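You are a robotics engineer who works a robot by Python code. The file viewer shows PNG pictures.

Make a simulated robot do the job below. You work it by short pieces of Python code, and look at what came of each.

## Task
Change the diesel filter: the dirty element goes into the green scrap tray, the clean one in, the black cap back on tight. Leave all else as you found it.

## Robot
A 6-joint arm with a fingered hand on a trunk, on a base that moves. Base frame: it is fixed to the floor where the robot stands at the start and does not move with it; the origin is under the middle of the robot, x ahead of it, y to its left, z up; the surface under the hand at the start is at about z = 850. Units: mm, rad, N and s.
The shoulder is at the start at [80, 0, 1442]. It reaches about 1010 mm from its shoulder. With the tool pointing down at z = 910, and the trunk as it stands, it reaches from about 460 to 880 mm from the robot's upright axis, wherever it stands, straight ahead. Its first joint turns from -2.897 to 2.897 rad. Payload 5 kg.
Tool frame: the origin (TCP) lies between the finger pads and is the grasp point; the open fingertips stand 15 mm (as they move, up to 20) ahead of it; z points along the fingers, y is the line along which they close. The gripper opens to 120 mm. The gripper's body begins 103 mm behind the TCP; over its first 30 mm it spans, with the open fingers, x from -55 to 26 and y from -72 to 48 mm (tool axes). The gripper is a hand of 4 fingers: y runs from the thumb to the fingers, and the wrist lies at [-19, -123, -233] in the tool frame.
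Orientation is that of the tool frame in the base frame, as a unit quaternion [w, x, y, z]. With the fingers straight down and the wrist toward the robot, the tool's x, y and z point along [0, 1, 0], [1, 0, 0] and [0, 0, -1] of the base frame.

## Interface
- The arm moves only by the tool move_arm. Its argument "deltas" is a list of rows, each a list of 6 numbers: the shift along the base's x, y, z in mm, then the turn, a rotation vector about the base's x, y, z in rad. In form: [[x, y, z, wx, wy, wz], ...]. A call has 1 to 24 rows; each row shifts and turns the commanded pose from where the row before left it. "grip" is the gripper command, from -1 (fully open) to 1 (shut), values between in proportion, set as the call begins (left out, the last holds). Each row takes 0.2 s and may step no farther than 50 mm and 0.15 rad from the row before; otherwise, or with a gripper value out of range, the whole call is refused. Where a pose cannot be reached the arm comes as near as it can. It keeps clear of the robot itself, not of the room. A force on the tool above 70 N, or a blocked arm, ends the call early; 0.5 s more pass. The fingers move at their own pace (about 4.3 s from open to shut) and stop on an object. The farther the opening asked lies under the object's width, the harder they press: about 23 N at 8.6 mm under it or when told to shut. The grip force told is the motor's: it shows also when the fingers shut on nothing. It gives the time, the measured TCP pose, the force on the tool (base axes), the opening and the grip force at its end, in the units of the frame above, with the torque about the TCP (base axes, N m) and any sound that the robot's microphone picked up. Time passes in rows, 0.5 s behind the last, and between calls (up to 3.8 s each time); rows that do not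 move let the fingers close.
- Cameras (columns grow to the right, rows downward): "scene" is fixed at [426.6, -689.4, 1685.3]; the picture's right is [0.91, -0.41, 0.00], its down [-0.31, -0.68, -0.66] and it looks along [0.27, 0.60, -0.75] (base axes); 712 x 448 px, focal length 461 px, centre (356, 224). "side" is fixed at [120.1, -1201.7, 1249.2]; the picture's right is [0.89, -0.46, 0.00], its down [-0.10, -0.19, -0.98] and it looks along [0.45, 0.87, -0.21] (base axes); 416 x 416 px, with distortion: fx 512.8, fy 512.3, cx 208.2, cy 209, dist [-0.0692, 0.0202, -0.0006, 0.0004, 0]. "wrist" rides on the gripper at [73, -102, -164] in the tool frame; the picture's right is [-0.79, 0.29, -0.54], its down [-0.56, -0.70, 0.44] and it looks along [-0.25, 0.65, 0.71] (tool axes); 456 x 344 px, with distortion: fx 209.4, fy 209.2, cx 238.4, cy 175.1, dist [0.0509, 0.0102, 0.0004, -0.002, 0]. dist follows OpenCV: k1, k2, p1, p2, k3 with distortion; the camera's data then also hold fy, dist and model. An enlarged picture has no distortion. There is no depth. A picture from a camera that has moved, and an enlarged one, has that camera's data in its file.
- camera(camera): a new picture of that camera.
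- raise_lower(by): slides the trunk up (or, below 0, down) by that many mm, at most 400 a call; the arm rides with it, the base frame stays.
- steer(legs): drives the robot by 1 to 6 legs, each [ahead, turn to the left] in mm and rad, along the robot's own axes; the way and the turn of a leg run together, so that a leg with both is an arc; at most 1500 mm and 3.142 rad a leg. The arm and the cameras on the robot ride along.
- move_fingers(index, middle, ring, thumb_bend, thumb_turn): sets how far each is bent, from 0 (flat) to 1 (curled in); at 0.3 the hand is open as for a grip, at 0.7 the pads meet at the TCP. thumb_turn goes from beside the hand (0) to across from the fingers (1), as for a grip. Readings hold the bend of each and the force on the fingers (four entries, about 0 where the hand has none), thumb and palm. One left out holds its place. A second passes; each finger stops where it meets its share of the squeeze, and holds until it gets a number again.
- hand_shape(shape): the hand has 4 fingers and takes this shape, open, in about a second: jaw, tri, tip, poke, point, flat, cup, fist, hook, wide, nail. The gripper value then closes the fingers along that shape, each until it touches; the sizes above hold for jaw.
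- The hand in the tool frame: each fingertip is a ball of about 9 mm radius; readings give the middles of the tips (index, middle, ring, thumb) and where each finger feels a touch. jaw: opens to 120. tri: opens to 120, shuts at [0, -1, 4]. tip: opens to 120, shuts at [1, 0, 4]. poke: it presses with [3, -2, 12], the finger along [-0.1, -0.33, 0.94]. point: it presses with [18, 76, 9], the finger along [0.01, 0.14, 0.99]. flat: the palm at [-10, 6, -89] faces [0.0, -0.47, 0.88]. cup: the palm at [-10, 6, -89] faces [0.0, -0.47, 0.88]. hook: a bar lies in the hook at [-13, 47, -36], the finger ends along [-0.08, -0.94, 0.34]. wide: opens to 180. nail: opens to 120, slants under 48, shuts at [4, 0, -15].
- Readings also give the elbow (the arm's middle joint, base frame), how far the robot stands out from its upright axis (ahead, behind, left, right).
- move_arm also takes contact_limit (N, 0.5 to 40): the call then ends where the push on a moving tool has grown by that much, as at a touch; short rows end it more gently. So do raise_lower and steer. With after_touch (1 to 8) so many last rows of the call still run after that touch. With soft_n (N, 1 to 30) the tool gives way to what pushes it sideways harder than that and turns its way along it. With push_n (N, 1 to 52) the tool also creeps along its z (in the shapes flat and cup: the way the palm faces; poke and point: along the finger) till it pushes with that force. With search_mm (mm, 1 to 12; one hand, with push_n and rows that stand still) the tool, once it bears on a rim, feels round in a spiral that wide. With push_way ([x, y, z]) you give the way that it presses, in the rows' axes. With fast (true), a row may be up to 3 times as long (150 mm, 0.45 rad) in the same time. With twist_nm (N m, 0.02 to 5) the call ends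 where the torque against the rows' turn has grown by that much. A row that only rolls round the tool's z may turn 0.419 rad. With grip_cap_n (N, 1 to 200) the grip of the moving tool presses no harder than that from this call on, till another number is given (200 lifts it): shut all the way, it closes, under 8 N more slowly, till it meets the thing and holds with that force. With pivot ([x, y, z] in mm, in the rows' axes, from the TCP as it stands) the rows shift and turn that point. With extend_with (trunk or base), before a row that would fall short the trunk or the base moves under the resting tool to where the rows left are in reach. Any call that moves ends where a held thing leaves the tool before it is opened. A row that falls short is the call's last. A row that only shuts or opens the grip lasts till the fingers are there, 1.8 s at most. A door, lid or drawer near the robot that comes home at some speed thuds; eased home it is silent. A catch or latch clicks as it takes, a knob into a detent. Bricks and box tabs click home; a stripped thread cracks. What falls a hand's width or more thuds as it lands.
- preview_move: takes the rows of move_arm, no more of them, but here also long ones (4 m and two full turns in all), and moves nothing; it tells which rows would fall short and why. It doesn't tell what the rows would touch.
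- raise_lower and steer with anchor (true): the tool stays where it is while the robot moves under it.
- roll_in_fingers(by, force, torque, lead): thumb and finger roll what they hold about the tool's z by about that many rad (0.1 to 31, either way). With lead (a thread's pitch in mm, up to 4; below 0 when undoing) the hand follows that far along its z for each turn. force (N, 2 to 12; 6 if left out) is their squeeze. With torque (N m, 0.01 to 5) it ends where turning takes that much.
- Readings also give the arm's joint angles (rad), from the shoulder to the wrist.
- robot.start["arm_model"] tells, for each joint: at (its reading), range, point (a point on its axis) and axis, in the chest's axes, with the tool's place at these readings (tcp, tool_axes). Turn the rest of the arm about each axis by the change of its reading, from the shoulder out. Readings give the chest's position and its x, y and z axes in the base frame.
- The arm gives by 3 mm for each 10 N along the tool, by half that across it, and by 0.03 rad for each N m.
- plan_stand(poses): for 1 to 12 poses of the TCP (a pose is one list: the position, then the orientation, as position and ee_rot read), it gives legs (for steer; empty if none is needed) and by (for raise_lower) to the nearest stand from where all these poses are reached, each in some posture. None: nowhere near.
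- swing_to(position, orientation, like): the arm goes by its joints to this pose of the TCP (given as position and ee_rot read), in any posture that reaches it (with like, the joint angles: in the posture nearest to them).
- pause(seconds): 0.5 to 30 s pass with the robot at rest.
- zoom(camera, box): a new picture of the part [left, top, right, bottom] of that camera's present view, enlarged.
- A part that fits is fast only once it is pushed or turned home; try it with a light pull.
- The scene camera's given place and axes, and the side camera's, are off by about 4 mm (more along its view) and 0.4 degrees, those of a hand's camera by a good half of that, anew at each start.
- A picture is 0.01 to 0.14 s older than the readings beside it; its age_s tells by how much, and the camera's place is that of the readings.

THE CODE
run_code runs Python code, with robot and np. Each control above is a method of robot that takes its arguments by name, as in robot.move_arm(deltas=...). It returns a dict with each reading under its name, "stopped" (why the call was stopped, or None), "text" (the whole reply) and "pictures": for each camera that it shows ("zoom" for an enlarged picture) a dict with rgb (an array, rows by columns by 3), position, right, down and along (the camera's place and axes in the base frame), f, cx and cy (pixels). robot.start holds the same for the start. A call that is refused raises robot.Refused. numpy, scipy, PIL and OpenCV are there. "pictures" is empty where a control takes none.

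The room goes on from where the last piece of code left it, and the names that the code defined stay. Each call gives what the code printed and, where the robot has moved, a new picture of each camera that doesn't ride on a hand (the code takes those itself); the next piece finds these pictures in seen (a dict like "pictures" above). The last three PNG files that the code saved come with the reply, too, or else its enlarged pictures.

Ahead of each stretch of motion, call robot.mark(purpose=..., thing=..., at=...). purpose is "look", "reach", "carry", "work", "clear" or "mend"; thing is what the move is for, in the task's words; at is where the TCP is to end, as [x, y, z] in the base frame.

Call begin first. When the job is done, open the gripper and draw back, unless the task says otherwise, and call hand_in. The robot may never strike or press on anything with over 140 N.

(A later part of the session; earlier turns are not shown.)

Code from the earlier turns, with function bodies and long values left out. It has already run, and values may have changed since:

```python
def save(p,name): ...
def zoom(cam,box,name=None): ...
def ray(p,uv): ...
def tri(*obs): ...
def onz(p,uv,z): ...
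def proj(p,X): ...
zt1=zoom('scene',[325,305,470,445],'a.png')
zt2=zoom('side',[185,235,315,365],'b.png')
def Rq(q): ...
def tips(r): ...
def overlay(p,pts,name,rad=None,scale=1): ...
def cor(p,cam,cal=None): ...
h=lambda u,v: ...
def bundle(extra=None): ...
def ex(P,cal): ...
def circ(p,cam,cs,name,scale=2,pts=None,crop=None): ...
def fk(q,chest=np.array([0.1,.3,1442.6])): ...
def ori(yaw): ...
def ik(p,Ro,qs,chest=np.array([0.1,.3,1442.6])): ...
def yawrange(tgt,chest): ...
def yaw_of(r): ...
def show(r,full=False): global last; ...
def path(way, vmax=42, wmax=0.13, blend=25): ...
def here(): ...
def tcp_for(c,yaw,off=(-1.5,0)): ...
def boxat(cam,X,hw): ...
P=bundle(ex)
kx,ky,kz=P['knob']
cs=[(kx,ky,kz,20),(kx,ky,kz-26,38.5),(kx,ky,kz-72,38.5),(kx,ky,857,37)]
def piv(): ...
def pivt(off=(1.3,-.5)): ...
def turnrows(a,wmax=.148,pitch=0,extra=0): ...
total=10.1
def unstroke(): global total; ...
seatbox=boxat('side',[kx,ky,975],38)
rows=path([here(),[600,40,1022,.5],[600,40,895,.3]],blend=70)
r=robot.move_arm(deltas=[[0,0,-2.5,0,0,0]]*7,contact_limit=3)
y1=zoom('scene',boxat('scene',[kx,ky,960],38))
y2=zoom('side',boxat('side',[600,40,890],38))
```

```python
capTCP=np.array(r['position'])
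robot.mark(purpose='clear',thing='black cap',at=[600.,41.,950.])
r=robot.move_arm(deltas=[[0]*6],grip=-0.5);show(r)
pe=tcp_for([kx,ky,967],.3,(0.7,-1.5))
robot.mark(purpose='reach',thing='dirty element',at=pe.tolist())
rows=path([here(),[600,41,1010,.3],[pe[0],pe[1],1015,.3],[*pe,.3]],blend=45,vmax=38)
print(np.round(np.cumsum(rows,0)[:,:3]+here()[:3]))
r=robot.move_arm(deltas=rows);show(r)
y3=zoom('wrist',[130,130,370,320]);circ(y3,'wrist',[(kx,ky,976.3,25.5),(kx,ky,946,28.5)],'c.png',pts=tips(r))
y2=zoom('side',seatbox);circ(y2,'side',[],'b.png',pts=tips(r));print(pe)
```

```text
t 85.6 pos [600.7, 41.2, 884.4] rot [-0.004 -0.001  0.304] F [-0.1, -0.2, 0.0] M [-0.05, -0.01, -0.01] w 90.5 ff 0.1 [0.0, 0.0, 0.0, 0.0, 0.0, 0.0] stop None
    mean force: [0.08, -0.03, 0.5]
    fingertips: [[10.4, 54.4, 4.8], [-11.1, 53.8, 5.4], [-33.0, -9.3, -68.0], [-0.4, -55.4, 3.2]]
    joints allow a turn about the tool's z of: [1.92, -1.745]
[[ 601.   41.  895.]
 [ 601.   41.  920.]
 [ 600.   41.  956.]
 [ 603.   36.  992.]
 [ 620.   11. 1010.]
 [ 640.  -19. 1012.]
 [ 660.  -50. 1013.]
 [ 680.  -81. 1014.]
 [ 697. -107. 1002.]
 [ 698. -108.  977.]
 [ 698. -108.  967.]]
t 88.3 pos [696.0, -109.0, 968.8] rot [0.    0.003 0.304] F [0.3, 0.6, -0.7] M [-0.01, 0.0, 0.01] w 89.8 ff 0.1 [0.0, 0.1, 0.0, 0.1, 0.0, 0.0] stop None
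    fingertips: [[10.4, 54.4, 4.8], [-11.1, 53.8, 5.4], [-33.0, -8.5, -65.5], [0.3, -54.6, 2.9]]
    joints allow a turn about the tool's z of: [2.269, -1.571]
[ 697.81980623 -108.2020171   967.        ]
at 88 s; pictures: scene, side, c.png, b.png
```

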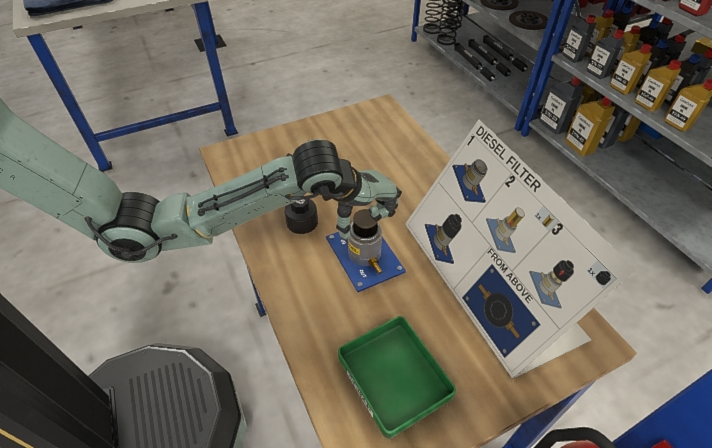

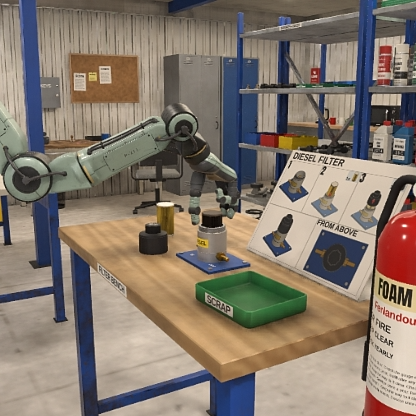

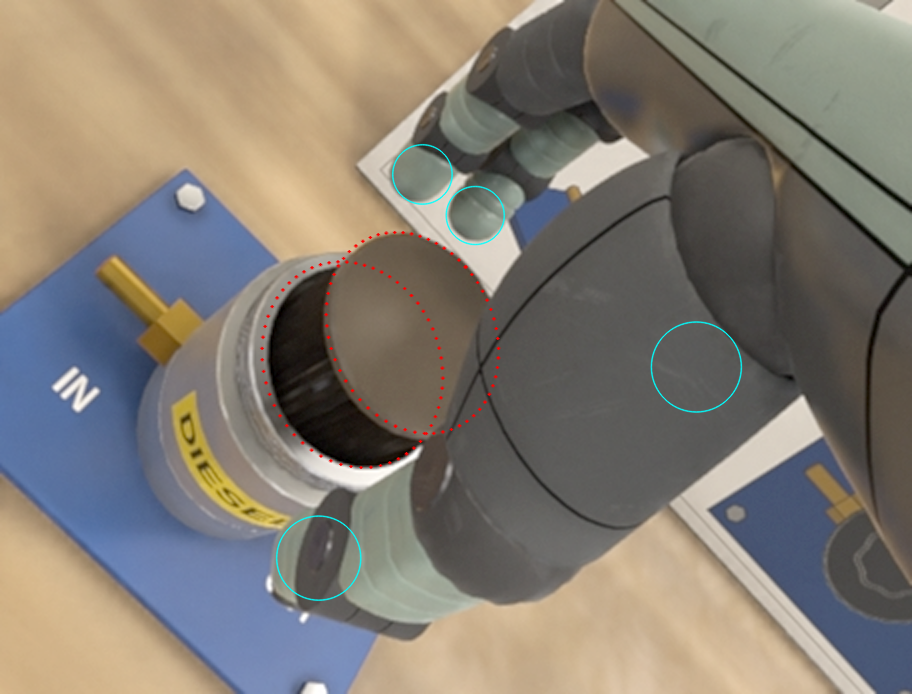

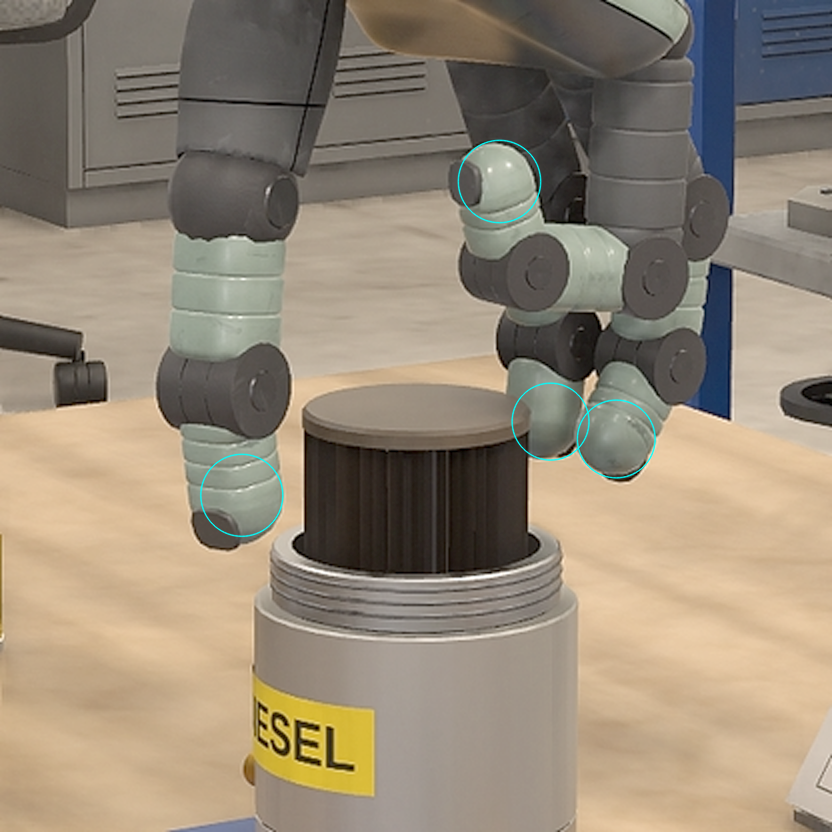

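```python
r=robot.move_arm(deltas=[[1,.5,-1.5,0,0,0]]+[[0]*6]*9,grip=1);show(r)
rSeat=r;wSeat=zoom('wrist',[130,130,370,320]);circ(wSeat,'wrist',[(kx,ky,976.3,25.5),(kx,ky,946,28.5)],'c.png')
robot.mark(purpose='carry',thing='dirty element',at=[630.,-392.,940.])
r=robot.move_arm(deltas=[[0,0,2.5,0,0,0]]*4,contact_limit=22);show(r)
y2=zoom('side',seatbox);circ(y2,'side',[],'b.png',pts=tips(r))
```

```text
t 90.7 pos [695.4, -107.6, 967.4] rot [0.    0.003 0.301] F [-0.6, -0.6, -0.1] M [0.03, -0.02, 0.0] w 42.3 ff 22.8 [8.9, 9.6, 0.0, 0.1, 19.6, 0.0] stop None
    mean force: [0.21, 0.0, -0.04]
    fingertips: [[10.8, 27.5, 5.6], [-11.8, 29.0, 5.2], [-32.5, -8.8, -68.7], [0.0, -33.1, 3.3]]
    touch: [[7.6, 22.7, 5.4], [-9.0, 23.9, 4.2], -, [-0.5, -26.2, 3.2]]
    joints allow a turn about the tool's z of: [2.269, -1.571]
t 91.8 pos [697.7, -108.1, 977.4] rot [-0.001  0.001  0.301] F [-0.4, -0.2, 0.2] M [0.05, 0.01, 0.01] w 39.9 ff 23.0 [10.9, 11.5, 0.0, 0.0, 22.7, 0.0] stop None
    fingertips: [[10.8, 27.5, 5.6], [-11.8, 29.0, 5.2], [-33.3, -4.8, -76.4], [0.0, -33.1, 3.3]]
    touch: [[8.3, 21.9, 5.5], [-9.1, 23.0, 5.3], -, [-0.1, -25.8, 2.7]]
    joints allow a turn about the tool's z of: [2.269, -1.571]
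at 92 s; pictures: scene, side, c.png, b.png
```

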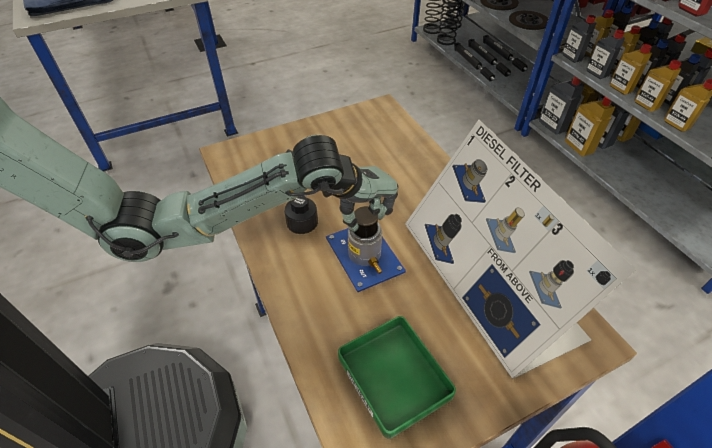

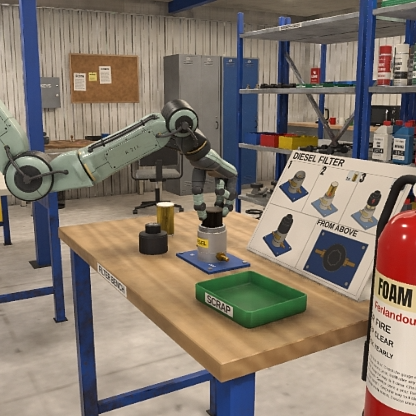

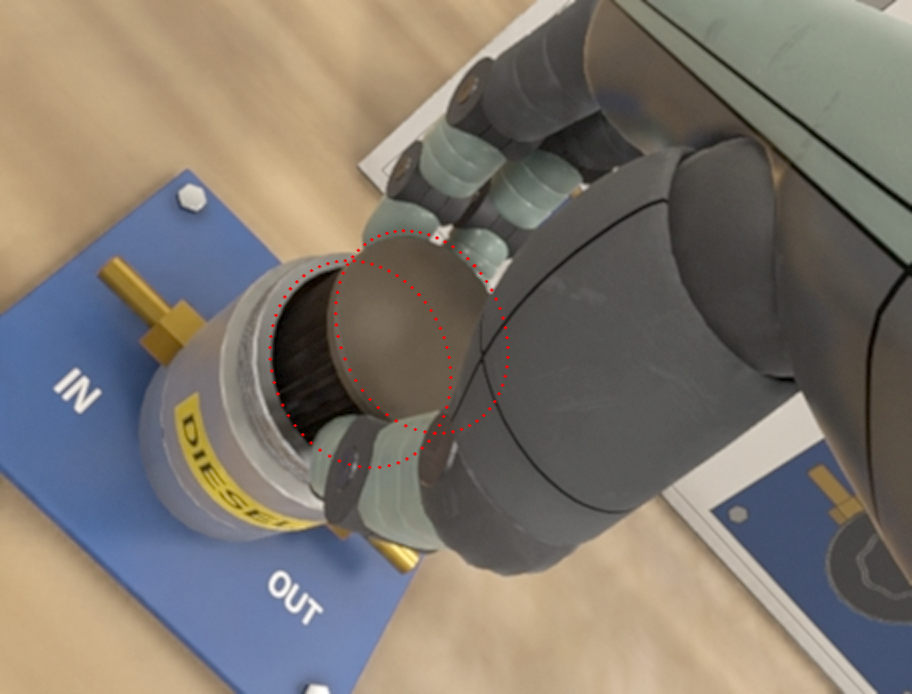

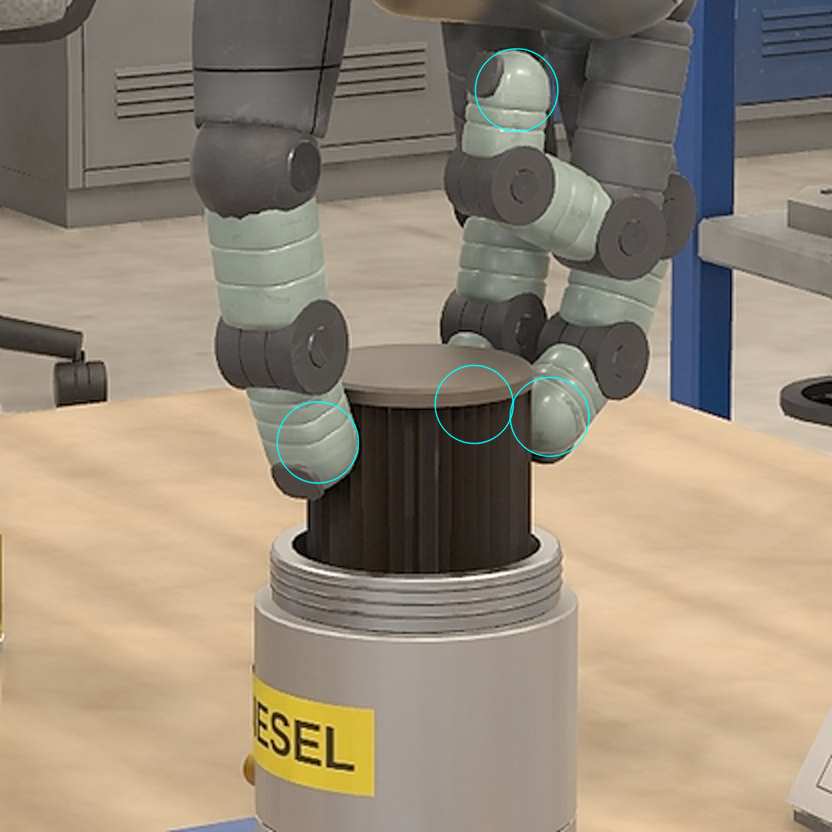

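```python
r=robot.move_arm(deltas=[[-.5,0,5,0,0,0]]+[[0,0,z,0,0,0] for z in(10,14,16,16,12)]);show(r)
rUp=r;upbox_side=boxat('side',[kx,ky,995],40);upbox_scene=boxat('scene',[kx,ky,990],42)
u1=zoom('scene',upbox_scene);circ(u1,'scene',[(kx,ky,976.3+82.5,25.5),(kx,ky,882.6+82.5,25.5)],'a.png')
u2=zoom('side',upbox_side);circ(u2,'side',[(kx,ky,976.3+82.5,25.5),(kx,ky,882.6+82.5,25.5)],'b.png')
print(np.mean([tri((cor(zt1,'scene'),a),(cor(zt2,'side'),b))[0] for a,b in [((172,137),(36,153)),((365,36),(208,114)),((541,272),(386,190)),((325,409),(203,244))]],0))
```

```text
t 93.4 pos [696.4, -108.2, 1051.8] rot [-0.001  0.001  0.301] F [-0.5, 0.8, -0.2] M [-0.02, -0.01, 0.02] w 39.7 ff 23.1 [11.0, 11.5, 0.0, 0.1, 22.7, 0.1] stop None
    fingertips: [[10.8, 27.5, 5.6], [-11.8, 29.0, 5.2], [-33.3, -4.8, -76.4], [0.0, -33.1, 3.3]]
    touch: [[7.9, 21.8, 4.9], [-8.9, 23.7, 4.9], -, [-0.1, -26.2, 2.6]]
    joints allow a turn about the tool's z of: [1.92, -1.222]
[ 629.55  -393.475  884.975]
at 93 s; pictures: scene, side, a.png, b.png
```

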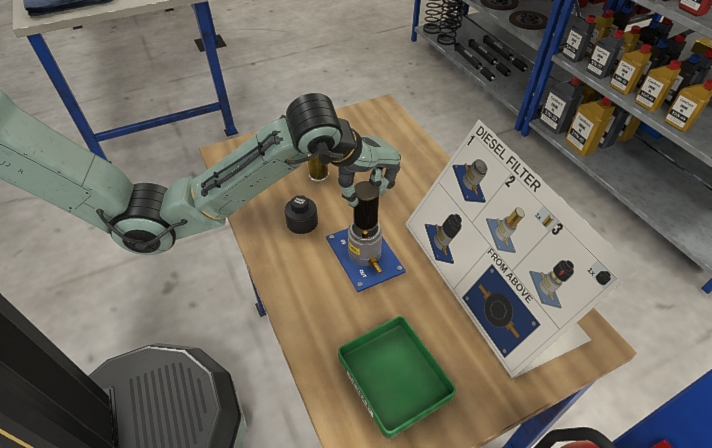

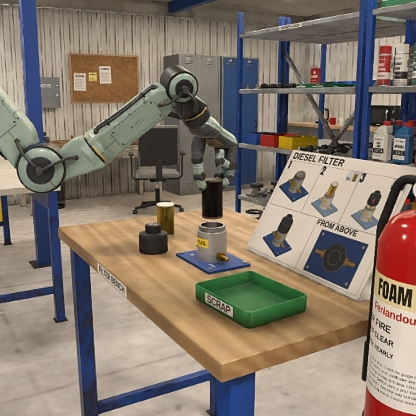

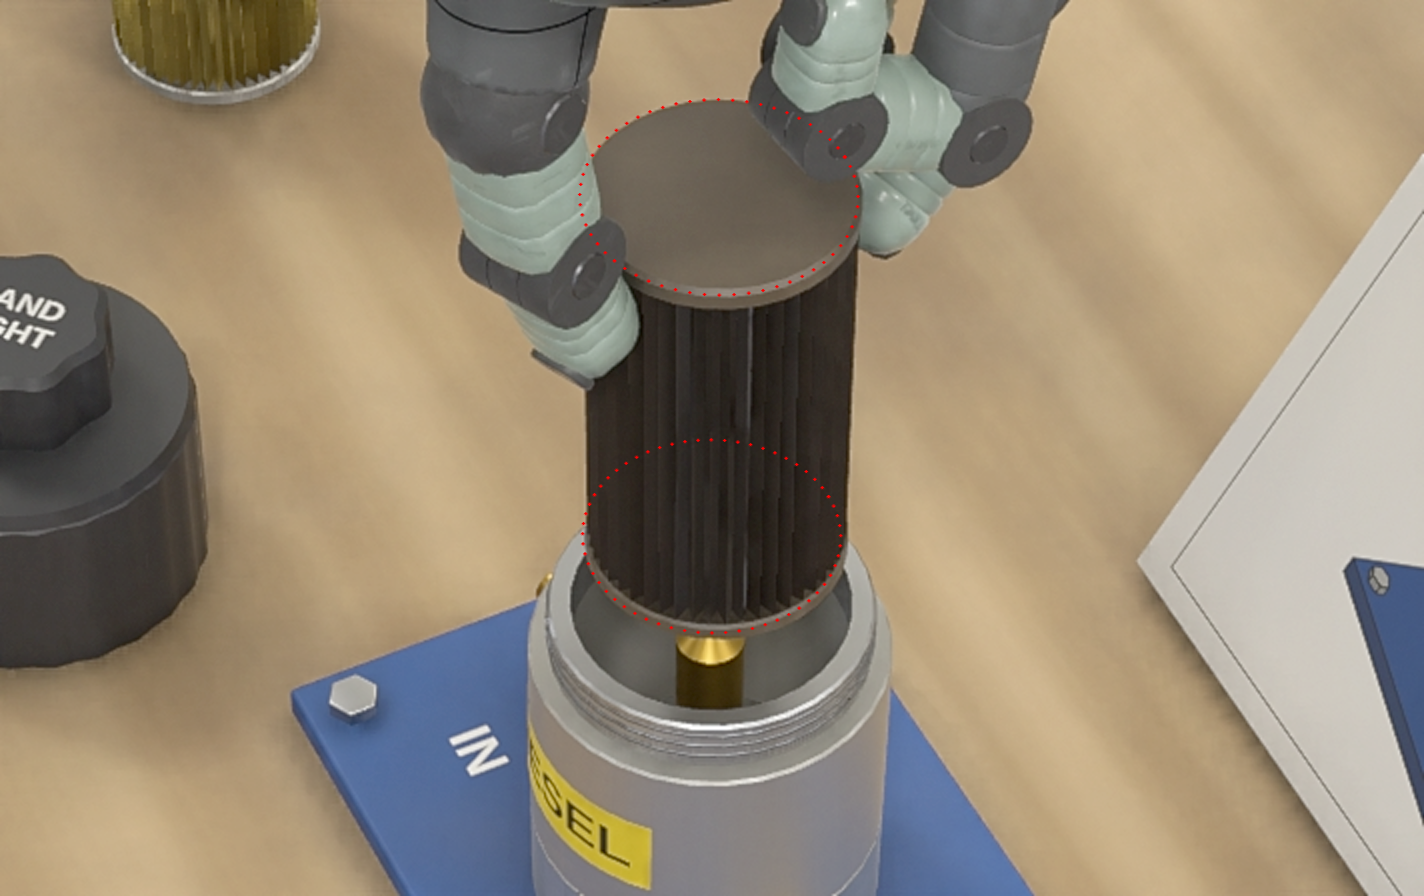

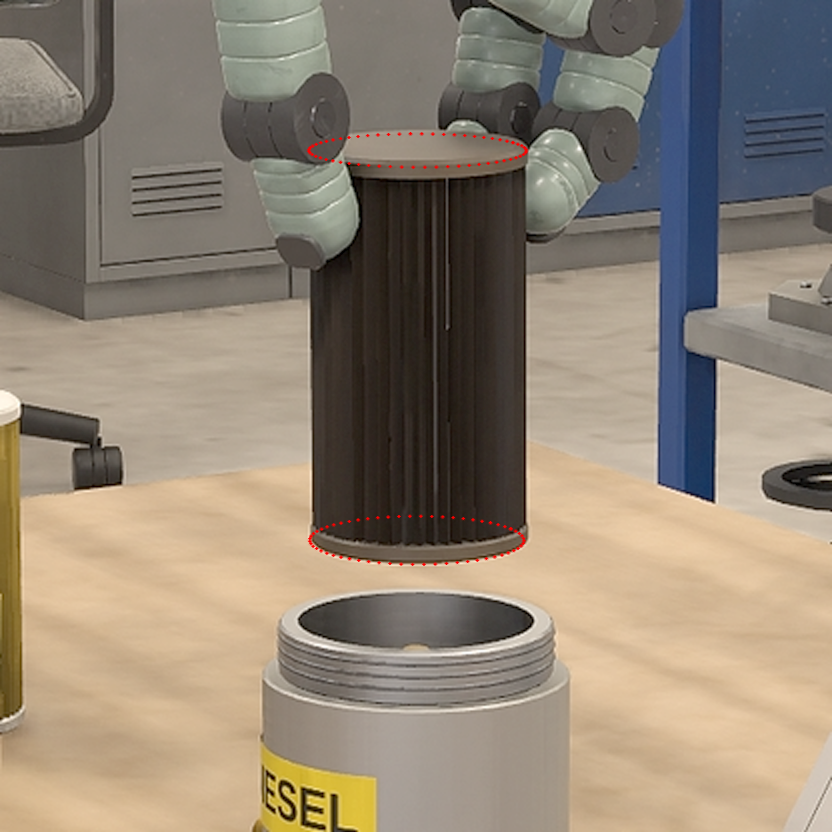

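```python
rows=path([here(),[675,-200,1052,.2],[631,-391,1015,0],[631,-391,950,0]],blend=40,vmax=38)
print(robot.preview_move(deltas=rows)['text'])
r=robot.move_arm(deltas=rows);show(r)
r=robot.move_arm(deltas=[[0,0,-2.5,0,0,0]]*8,contact_limit=3);show(r)
y1=zoom('scene',boxat('scene',[kx,ky,940],38));circ(y1,'scene',[(kx,ky,946,28)],'a.png')
y2=zoom('side',boxat('side',[630,-391,900],65));circ(y2,'side',[],'b.png')
```

```text
every row is in reach
fingertips at the last pose, as now bent (base frame): [[659.0, -380.0, 943.0], [660.0, -403.0, 943.0], [626.0, -424.0, 1025.0], [598.0, -391.0, 945.0]]
t 96.2 pos [630.4, -389.3, 948.8] rot [-0.004  0.004  0.003] F [-0.6, 0.2, -0.6] M [-0.04, -0.01, -0.03] w 39.7 ff 22.5 [10.8, 11.5, 0.0, 0.0, 22.9, 0.0] stop None
    fingertips: [[10.8, 27.5, 5.6], [-11.8, 29.0, 5.2], [-33.3, -4.8, -76.4], [0.0, -33.1, 3.3]]
    touch: [[8.0, 22.1, 5.4], [-9.0, 24.0, 5.7], -, [0.3, -26.3, 2.6]]
    joints allow a turn about the tool's z of: [2.443, -0.873]
t 97.9 pos [631.8, -391.4, 939.7] rot [-0.004  0.004  0.003] F [-0.4, 0.4, -0.3] M [0.0, -0.03, 0.02] w 38.3 ff 22.8 [11.0, 11.4, 0.1, 0.0, 22.5, 0.0] stop stopped in row 6: the force on the tool changed by as much as was asked; the commanded pose now lies on the row's line, as far along as the tool got
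    fingertips: [[10.8, 26.5, 5.3], [-11.8, 29.0, 5.2], [-33.3, -4.8, -76.4], [0.0, -33.1, 3.3]]
    touch: [[8.0, 22.2, 5.4], [-8.5, 24.6, 5.4], -, [0.3, -25.8, 3.3]]
    joints allow a turn about the tool's z of: [2.443, -0.873]
    stopped in row 6: the force on the tool changed by as much as was asked; the commanded pose now lies on the row's line, as far along as the tool got
at 98 s; pictures: scene, side, a.png, b.png
```

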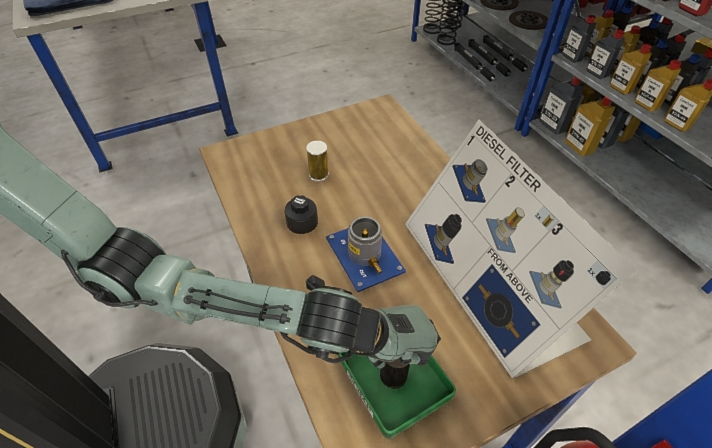

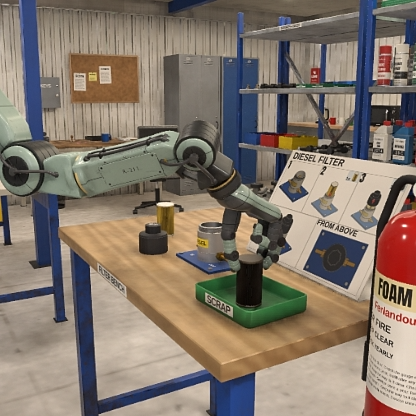

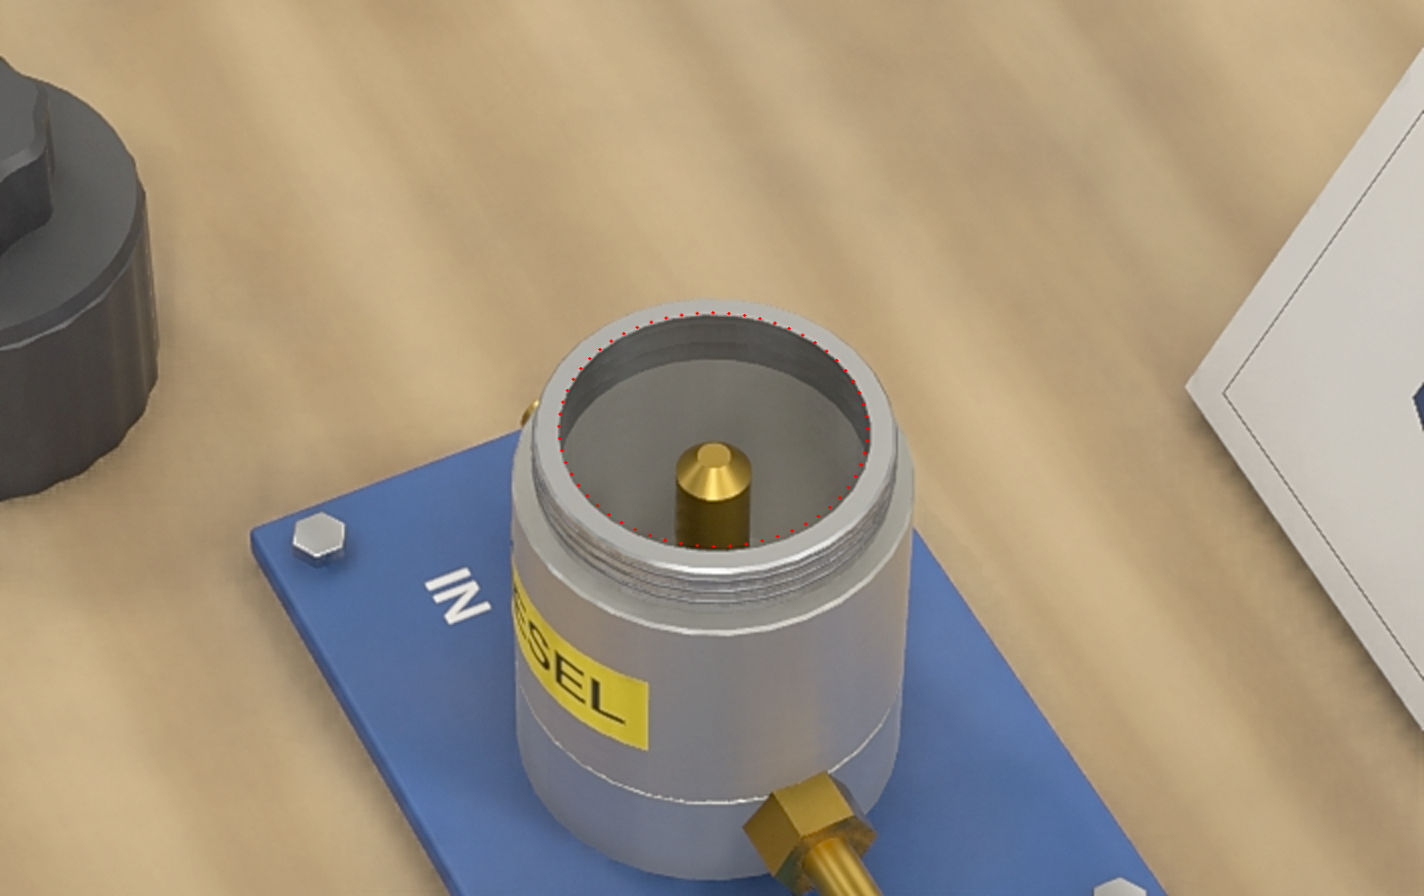

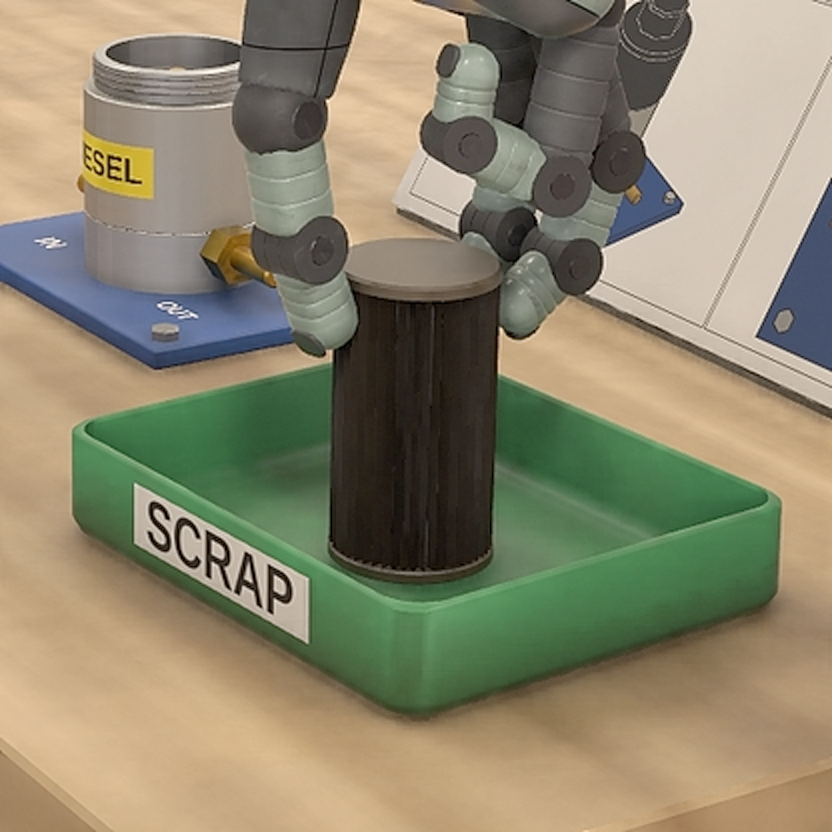

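```python
robot.mark(purpose='clear',thing='dirty element',at=[631.,-391.,995.])
r=robot.move_arm(deltas=[[0]*6],grip=-0.2);show(r)
ex_,ey_,ez_=P['et']
pc=tcp_for([ex_,ey_,936],.3,(0.3,-1.0))
robot.mark(purpose='reach',thing='clean element',at=pc.tolist())
rows=path([here(),[631,-391,1005,0],[pc[0],pc[1],1000,.3],[*pc,.3]],blend=40,vmax=44)
r=robot.move_arm(deltas=rows,grip=-0.35);show(r);print(pc)
y3=zoom('wrist',[130,130,370,320]);circ(y3,'wrist',[(ex_,ey_,ez_,25.5),(ex_,ey_,851.5,25.5)],'c.png',pts=tips(r))
y2=zoom('side',boxat('side',[ex_,ey_,930],38));circ(y2,'side',[(ex_,ey_,ez_,25.5)],'b.png',pts=tips(r))
```

```text
t 99.4 pos [632.0, -391.6, 939.3] rot [-0.004  0.004  0.003] F [0.5, -0.3, -0.3] M [0.01, 0.0, 0.0] w 70.4 ff 0.1 [0.1, 0.0, 0.0, 0.0, 0.0, 0.0] stop None
    mean force: [-0.3, -0.05, 0.53]
    fingertips: [[12.2, 44.6, 4.5], [-11.3, 45.5, 4.6], [-32.7, -8.3, -65.3], [-0.1, -46.6, 2.4]]
    joints allow a turn about the tool's z of: [2.443, -0.873]
t 103.7 pos [693.5, 187.1, 937.1] rot [0.    0.    0.301] F [0.0, -0.5, -0.2] M [0.01, 0.01, 0.02] w 79.2 ff 0.0 [0.0, 0.0, 0.0, 0.1, 0.0, 0.1] stop None
    fingertips: [[12.2, 48.7, 5.2], [-11.9, 48.5, 5.0], [-32.7, -8.3, -65.3], [-0.3, -50.2, 2.8]]
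    joints allow a turn about the tool's z of: [2.094, -1.745]
[694.84207258 186.52637065 936.        ]
at 104 s; pictures: scene, side, c.png, b.png
```

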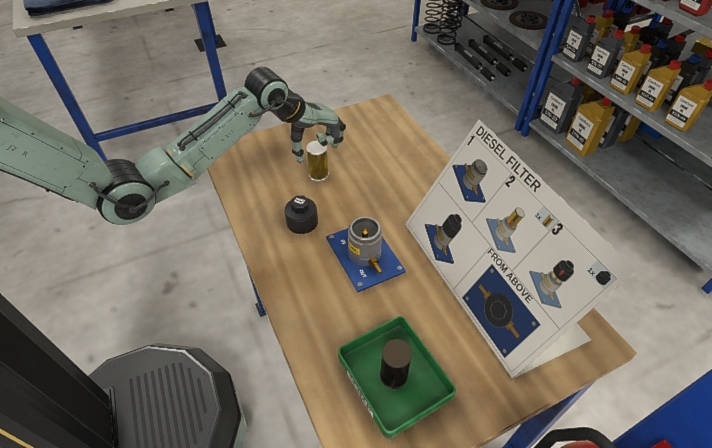

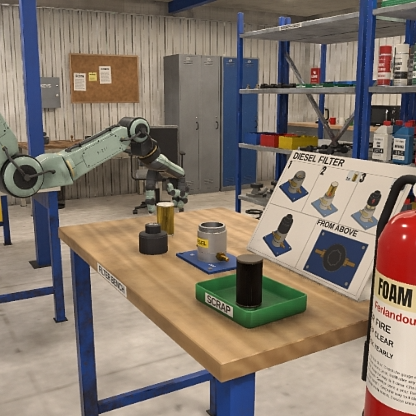

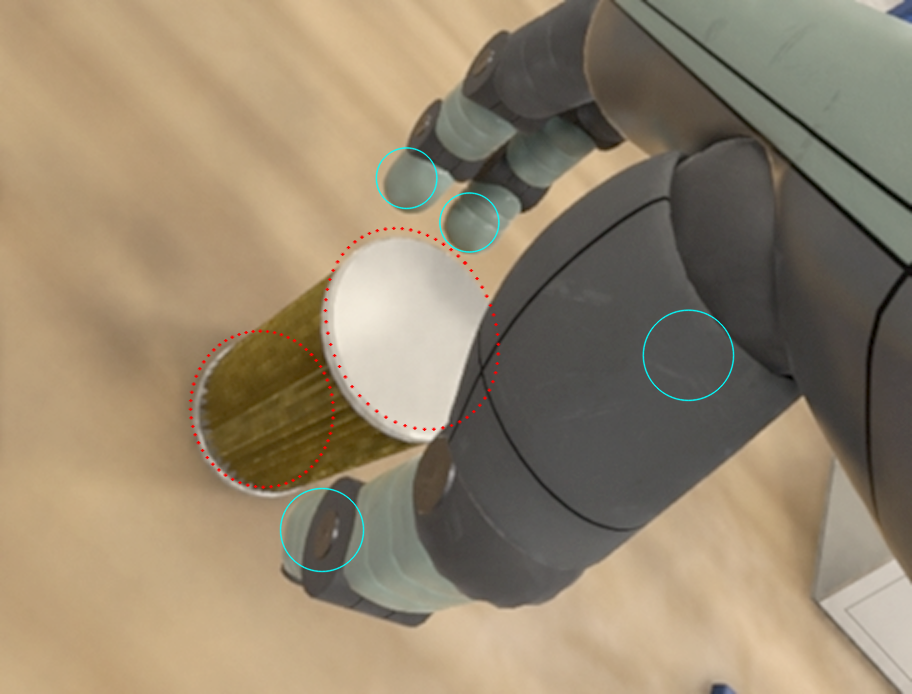

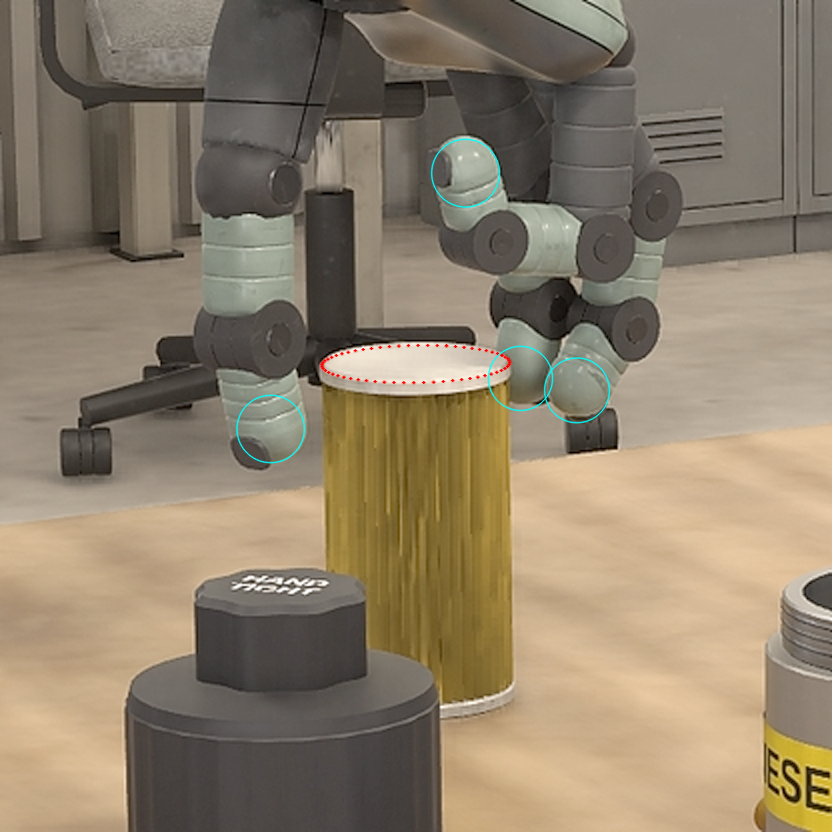

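```python
r=robot.move_arm(deltas=[[-.5,-.3,-1,0,0,0]]+[[0]*6]*8,grip=1);show(r)
y3=zoom('wrist',[130,130,370,320]);circ(y3,'wrist',[(ex_,ey_,ez_,25.5),(ex_,ey_,851.5,25.5)],'c.png')
assert r['finger_force']>15 and min(r['finger forces'][:2])>4
robot.mark(purpose='carry',thing='clean element',at=[697.,-108.,967.])
rows=path([here(),[*here()[:2],1050,.3],[697,-108,1050,.3],[697,-108,1040,.3]],blend=70,vmax=38)
r=robot.move_arm(deltas=rows);show(r)
zb_=r['position'][2]-84.5
u1=zoom('scene',upbox_scene);circ(u1,'scene',[(kx,ky,zb_+93.5,25.5),(kx,ky,zb_,25.8)],'a.png')
u2=zoom('side',upbox_side);circ(u2,'side',[(kx,ky,zb_+93.5,25.5),(kx,ky,zb_,25.8)],'b.png')
y3=zoom('wrist',[130,130,370,320]);circ(y3,'wrist',[(kx,ky,zb_+93.5,25.5),(kx,ky,zb_,25.8),(kx,ky,946,33)],'c.png')
```

```text
t 105.9 pos [693.0, 186.3, 935.5] rot [ 0.001 -0.001  0.301] F [0.5, 0.5, 0.2] M [-0.01, -0.01, -0.01] w 41.5 ff 22.3 [10.7, 11.4, 0.1, 0.0, 22.1, 0.1] stop None
    mean force: [-0.02, 0.0, 0.13]
    fingertips: [[11.0, 29.4, 4.6], [-11.0, 29.1, 4.1], [-32.3, -8.0, -71.0], [-0.1, -32.4, 3.3]]
    touch: [[8.7, 22.3, 4.3], [-9.2, 23.6, 4.1], -, [0.1, -25.1, 3.5]]
    joints allow a turn about the tool's z of: [2.094, -1.745]
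t 109.0 pos [696.2, -107.0, 1041.8] rot [-0.001  0.001  0.294] F [0.0, 0.6, -1.1] M [-0.02, 0.0, -0.01] w 40.0 ff 23.1 [11.1, 11.8, 0.1, 0.0, 22.9, 0.1] stop None
    fingertips: [[11.0, 29.4, 4.6], [-11.0, 29.1, 4.1], [-32.7, -5.0, -77.8], [-0.1, -32.4, 3.3]]
    touch: [[8.9, 23.2, 5.2], [-8.0, 23.1, 4.0], -, [0.4, -25.0, 2.1]]
    joints allow a turn about the tool's z of: [1.92, -1.222]
at 109 s; pictures: scene, side, a.png, b.png, c.png
```

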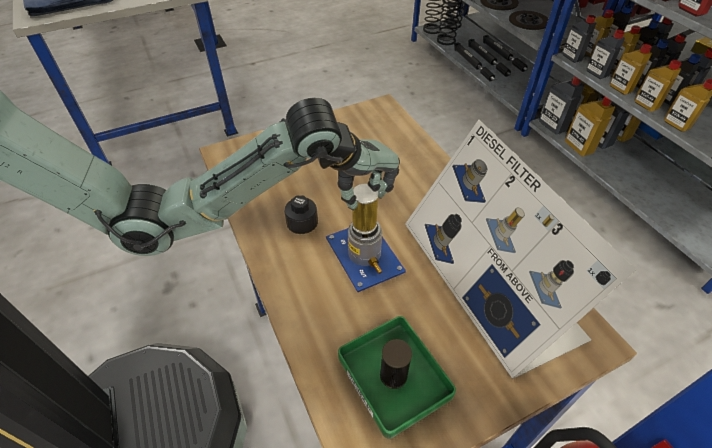

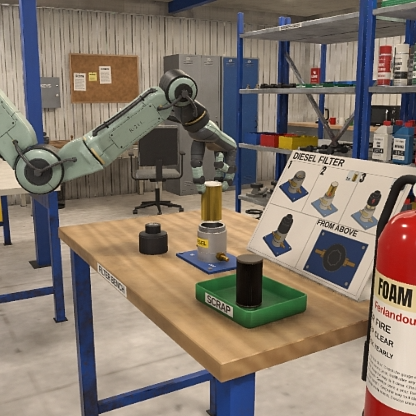

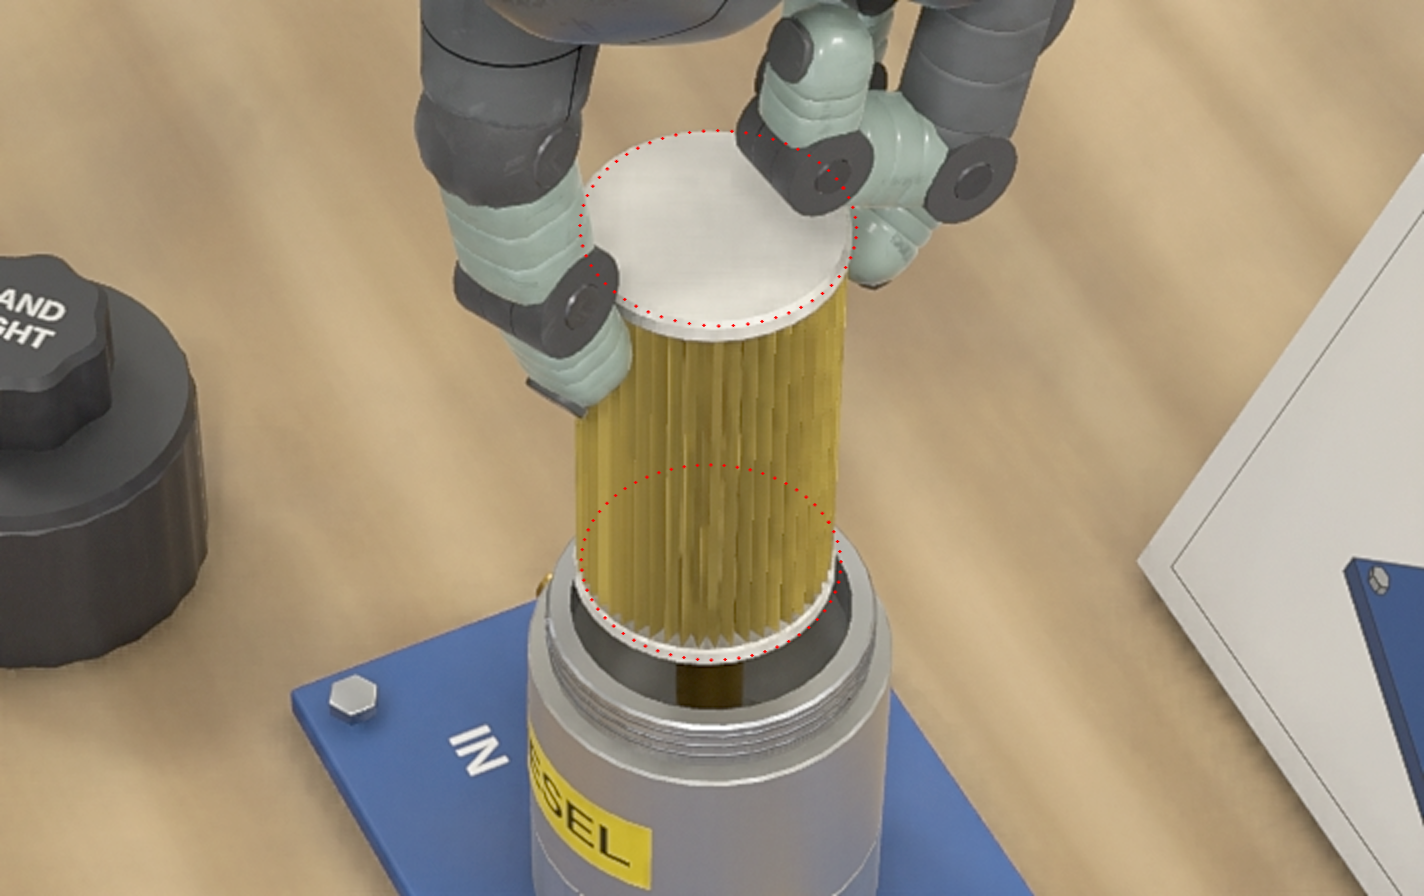

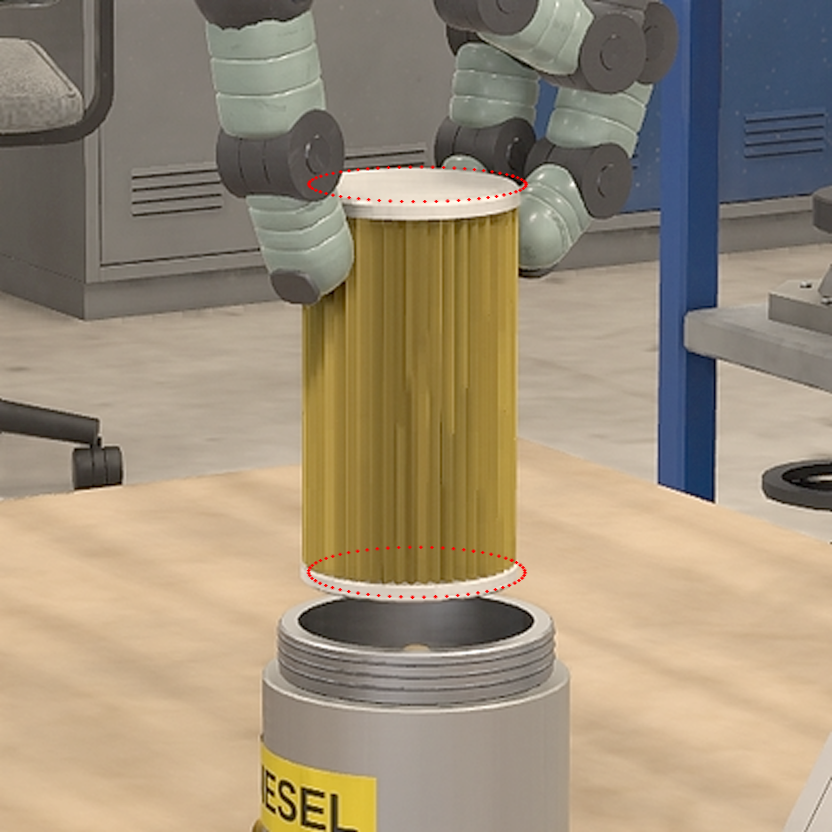

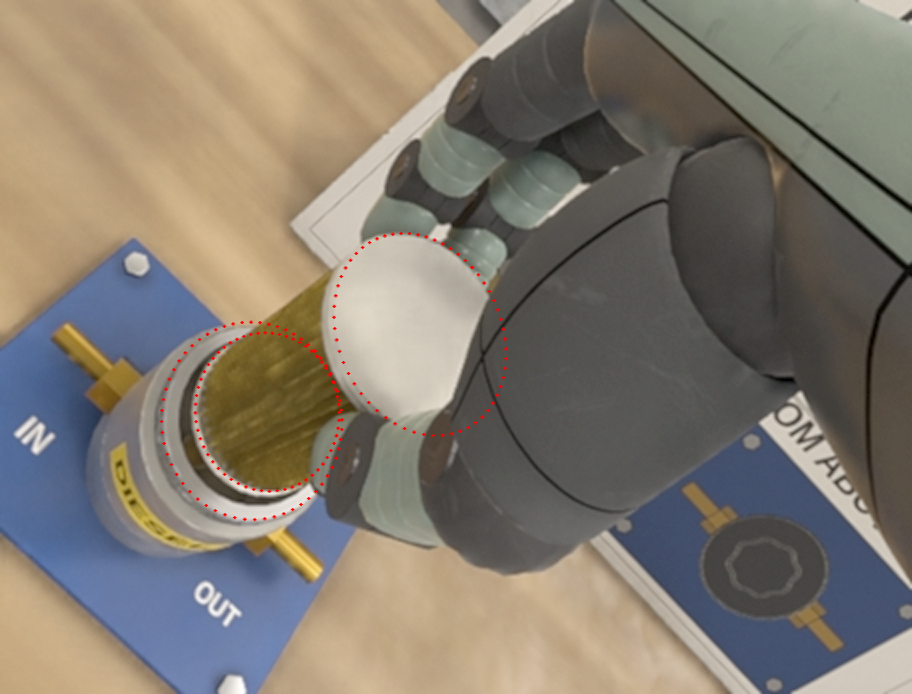

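```python
rows=[[1.3,-.6,-4,0,0,0]]+[[0,0,-5,0,0,0]]*12+[[0,0,-2.5,0,0,0]]*6
r=robot.move_arm(deltas=rows,contact_limit=7);show(r)
y2=zoom('side',seatbox);circ(y2,'side',[(kx,ky,975,26),(kx,ky,947,32)],'b.png')
```

```text
t 113.4 pos [696.8, -108.0, 967.4] rot [-0.004 -0.001  0.294] F [-0.2, 0.0, 1.0] M [-0.02, -0.03, -0.01] w 39.4 ff 23.4 [11.7, 12.4, 0.0, 0.0, 23.4, 0.2] stop stopped in row 19: the force on the tool changed by as much as was asked; the commanded pose now lies on the row's line, as far along as the tool got
    fingertips: [[12.2, 28.3, 5.2], [-10.5, 28.9, 4.5], [-32.7, -5.0, -77.8], [-0.1, -32.4, 3.3]]
    touch: [[8.8, 23.0, 5.0], [-8.5, 24.0, 4.8], -, [1.0, -25.6, 2.8]]
    joints allow a turn about the tool's z of: [2.443, -1.571]
    stopped in row 19: the force on the tool changed by as much as was asked; the commanded pose now lies on the row's line, as far along as the tool got
at 113 s; pictures: scene, side, b.png
```

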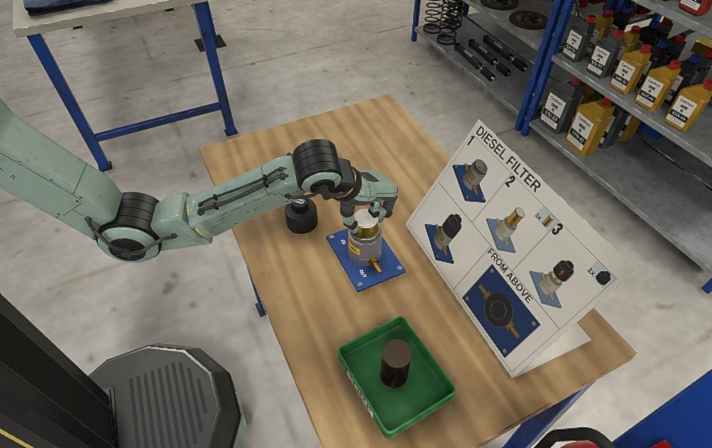

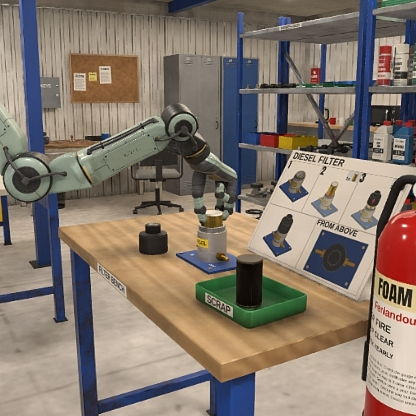

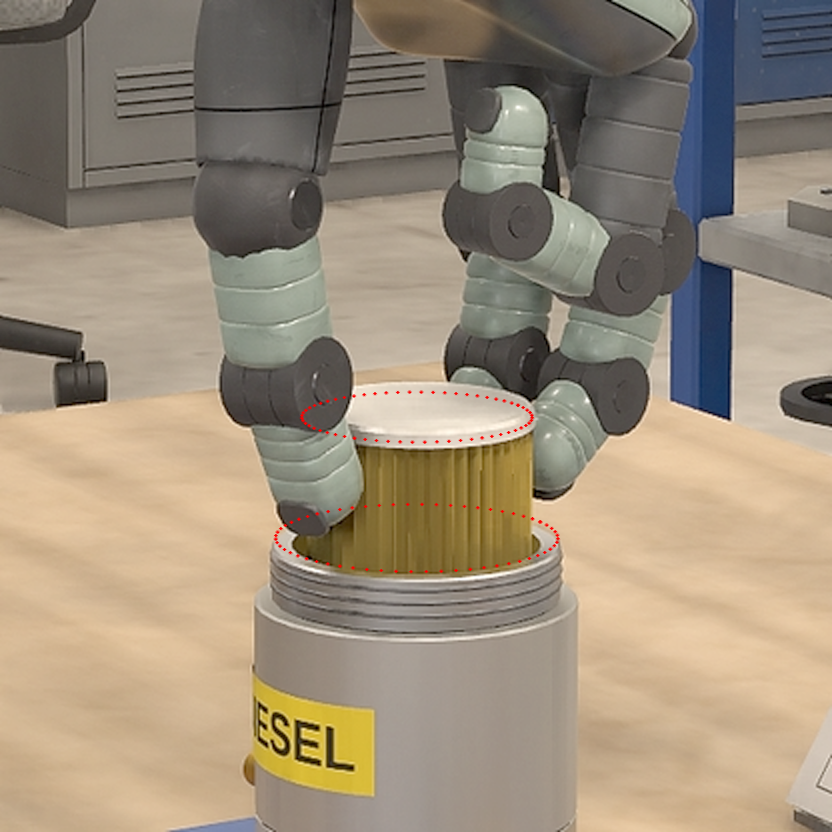

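```python
cc=np.array([598.,41.5])
y1=zoom('scene',boxat('scene',[*cc,895],38));circ(y1,'scene',[(*cc,923,20),(*cc,897,38.5),(*cc,851,38.5)],'a.png')
y2=zoom('side',boxat('side',[*cc,890],35));circ(y2,'side',[(*cc,923,20),(*cc,897,38.5),(*cc,851,38.5)],'b.png')
```

```text
at 113 s; pictures: a.png, b.png
```

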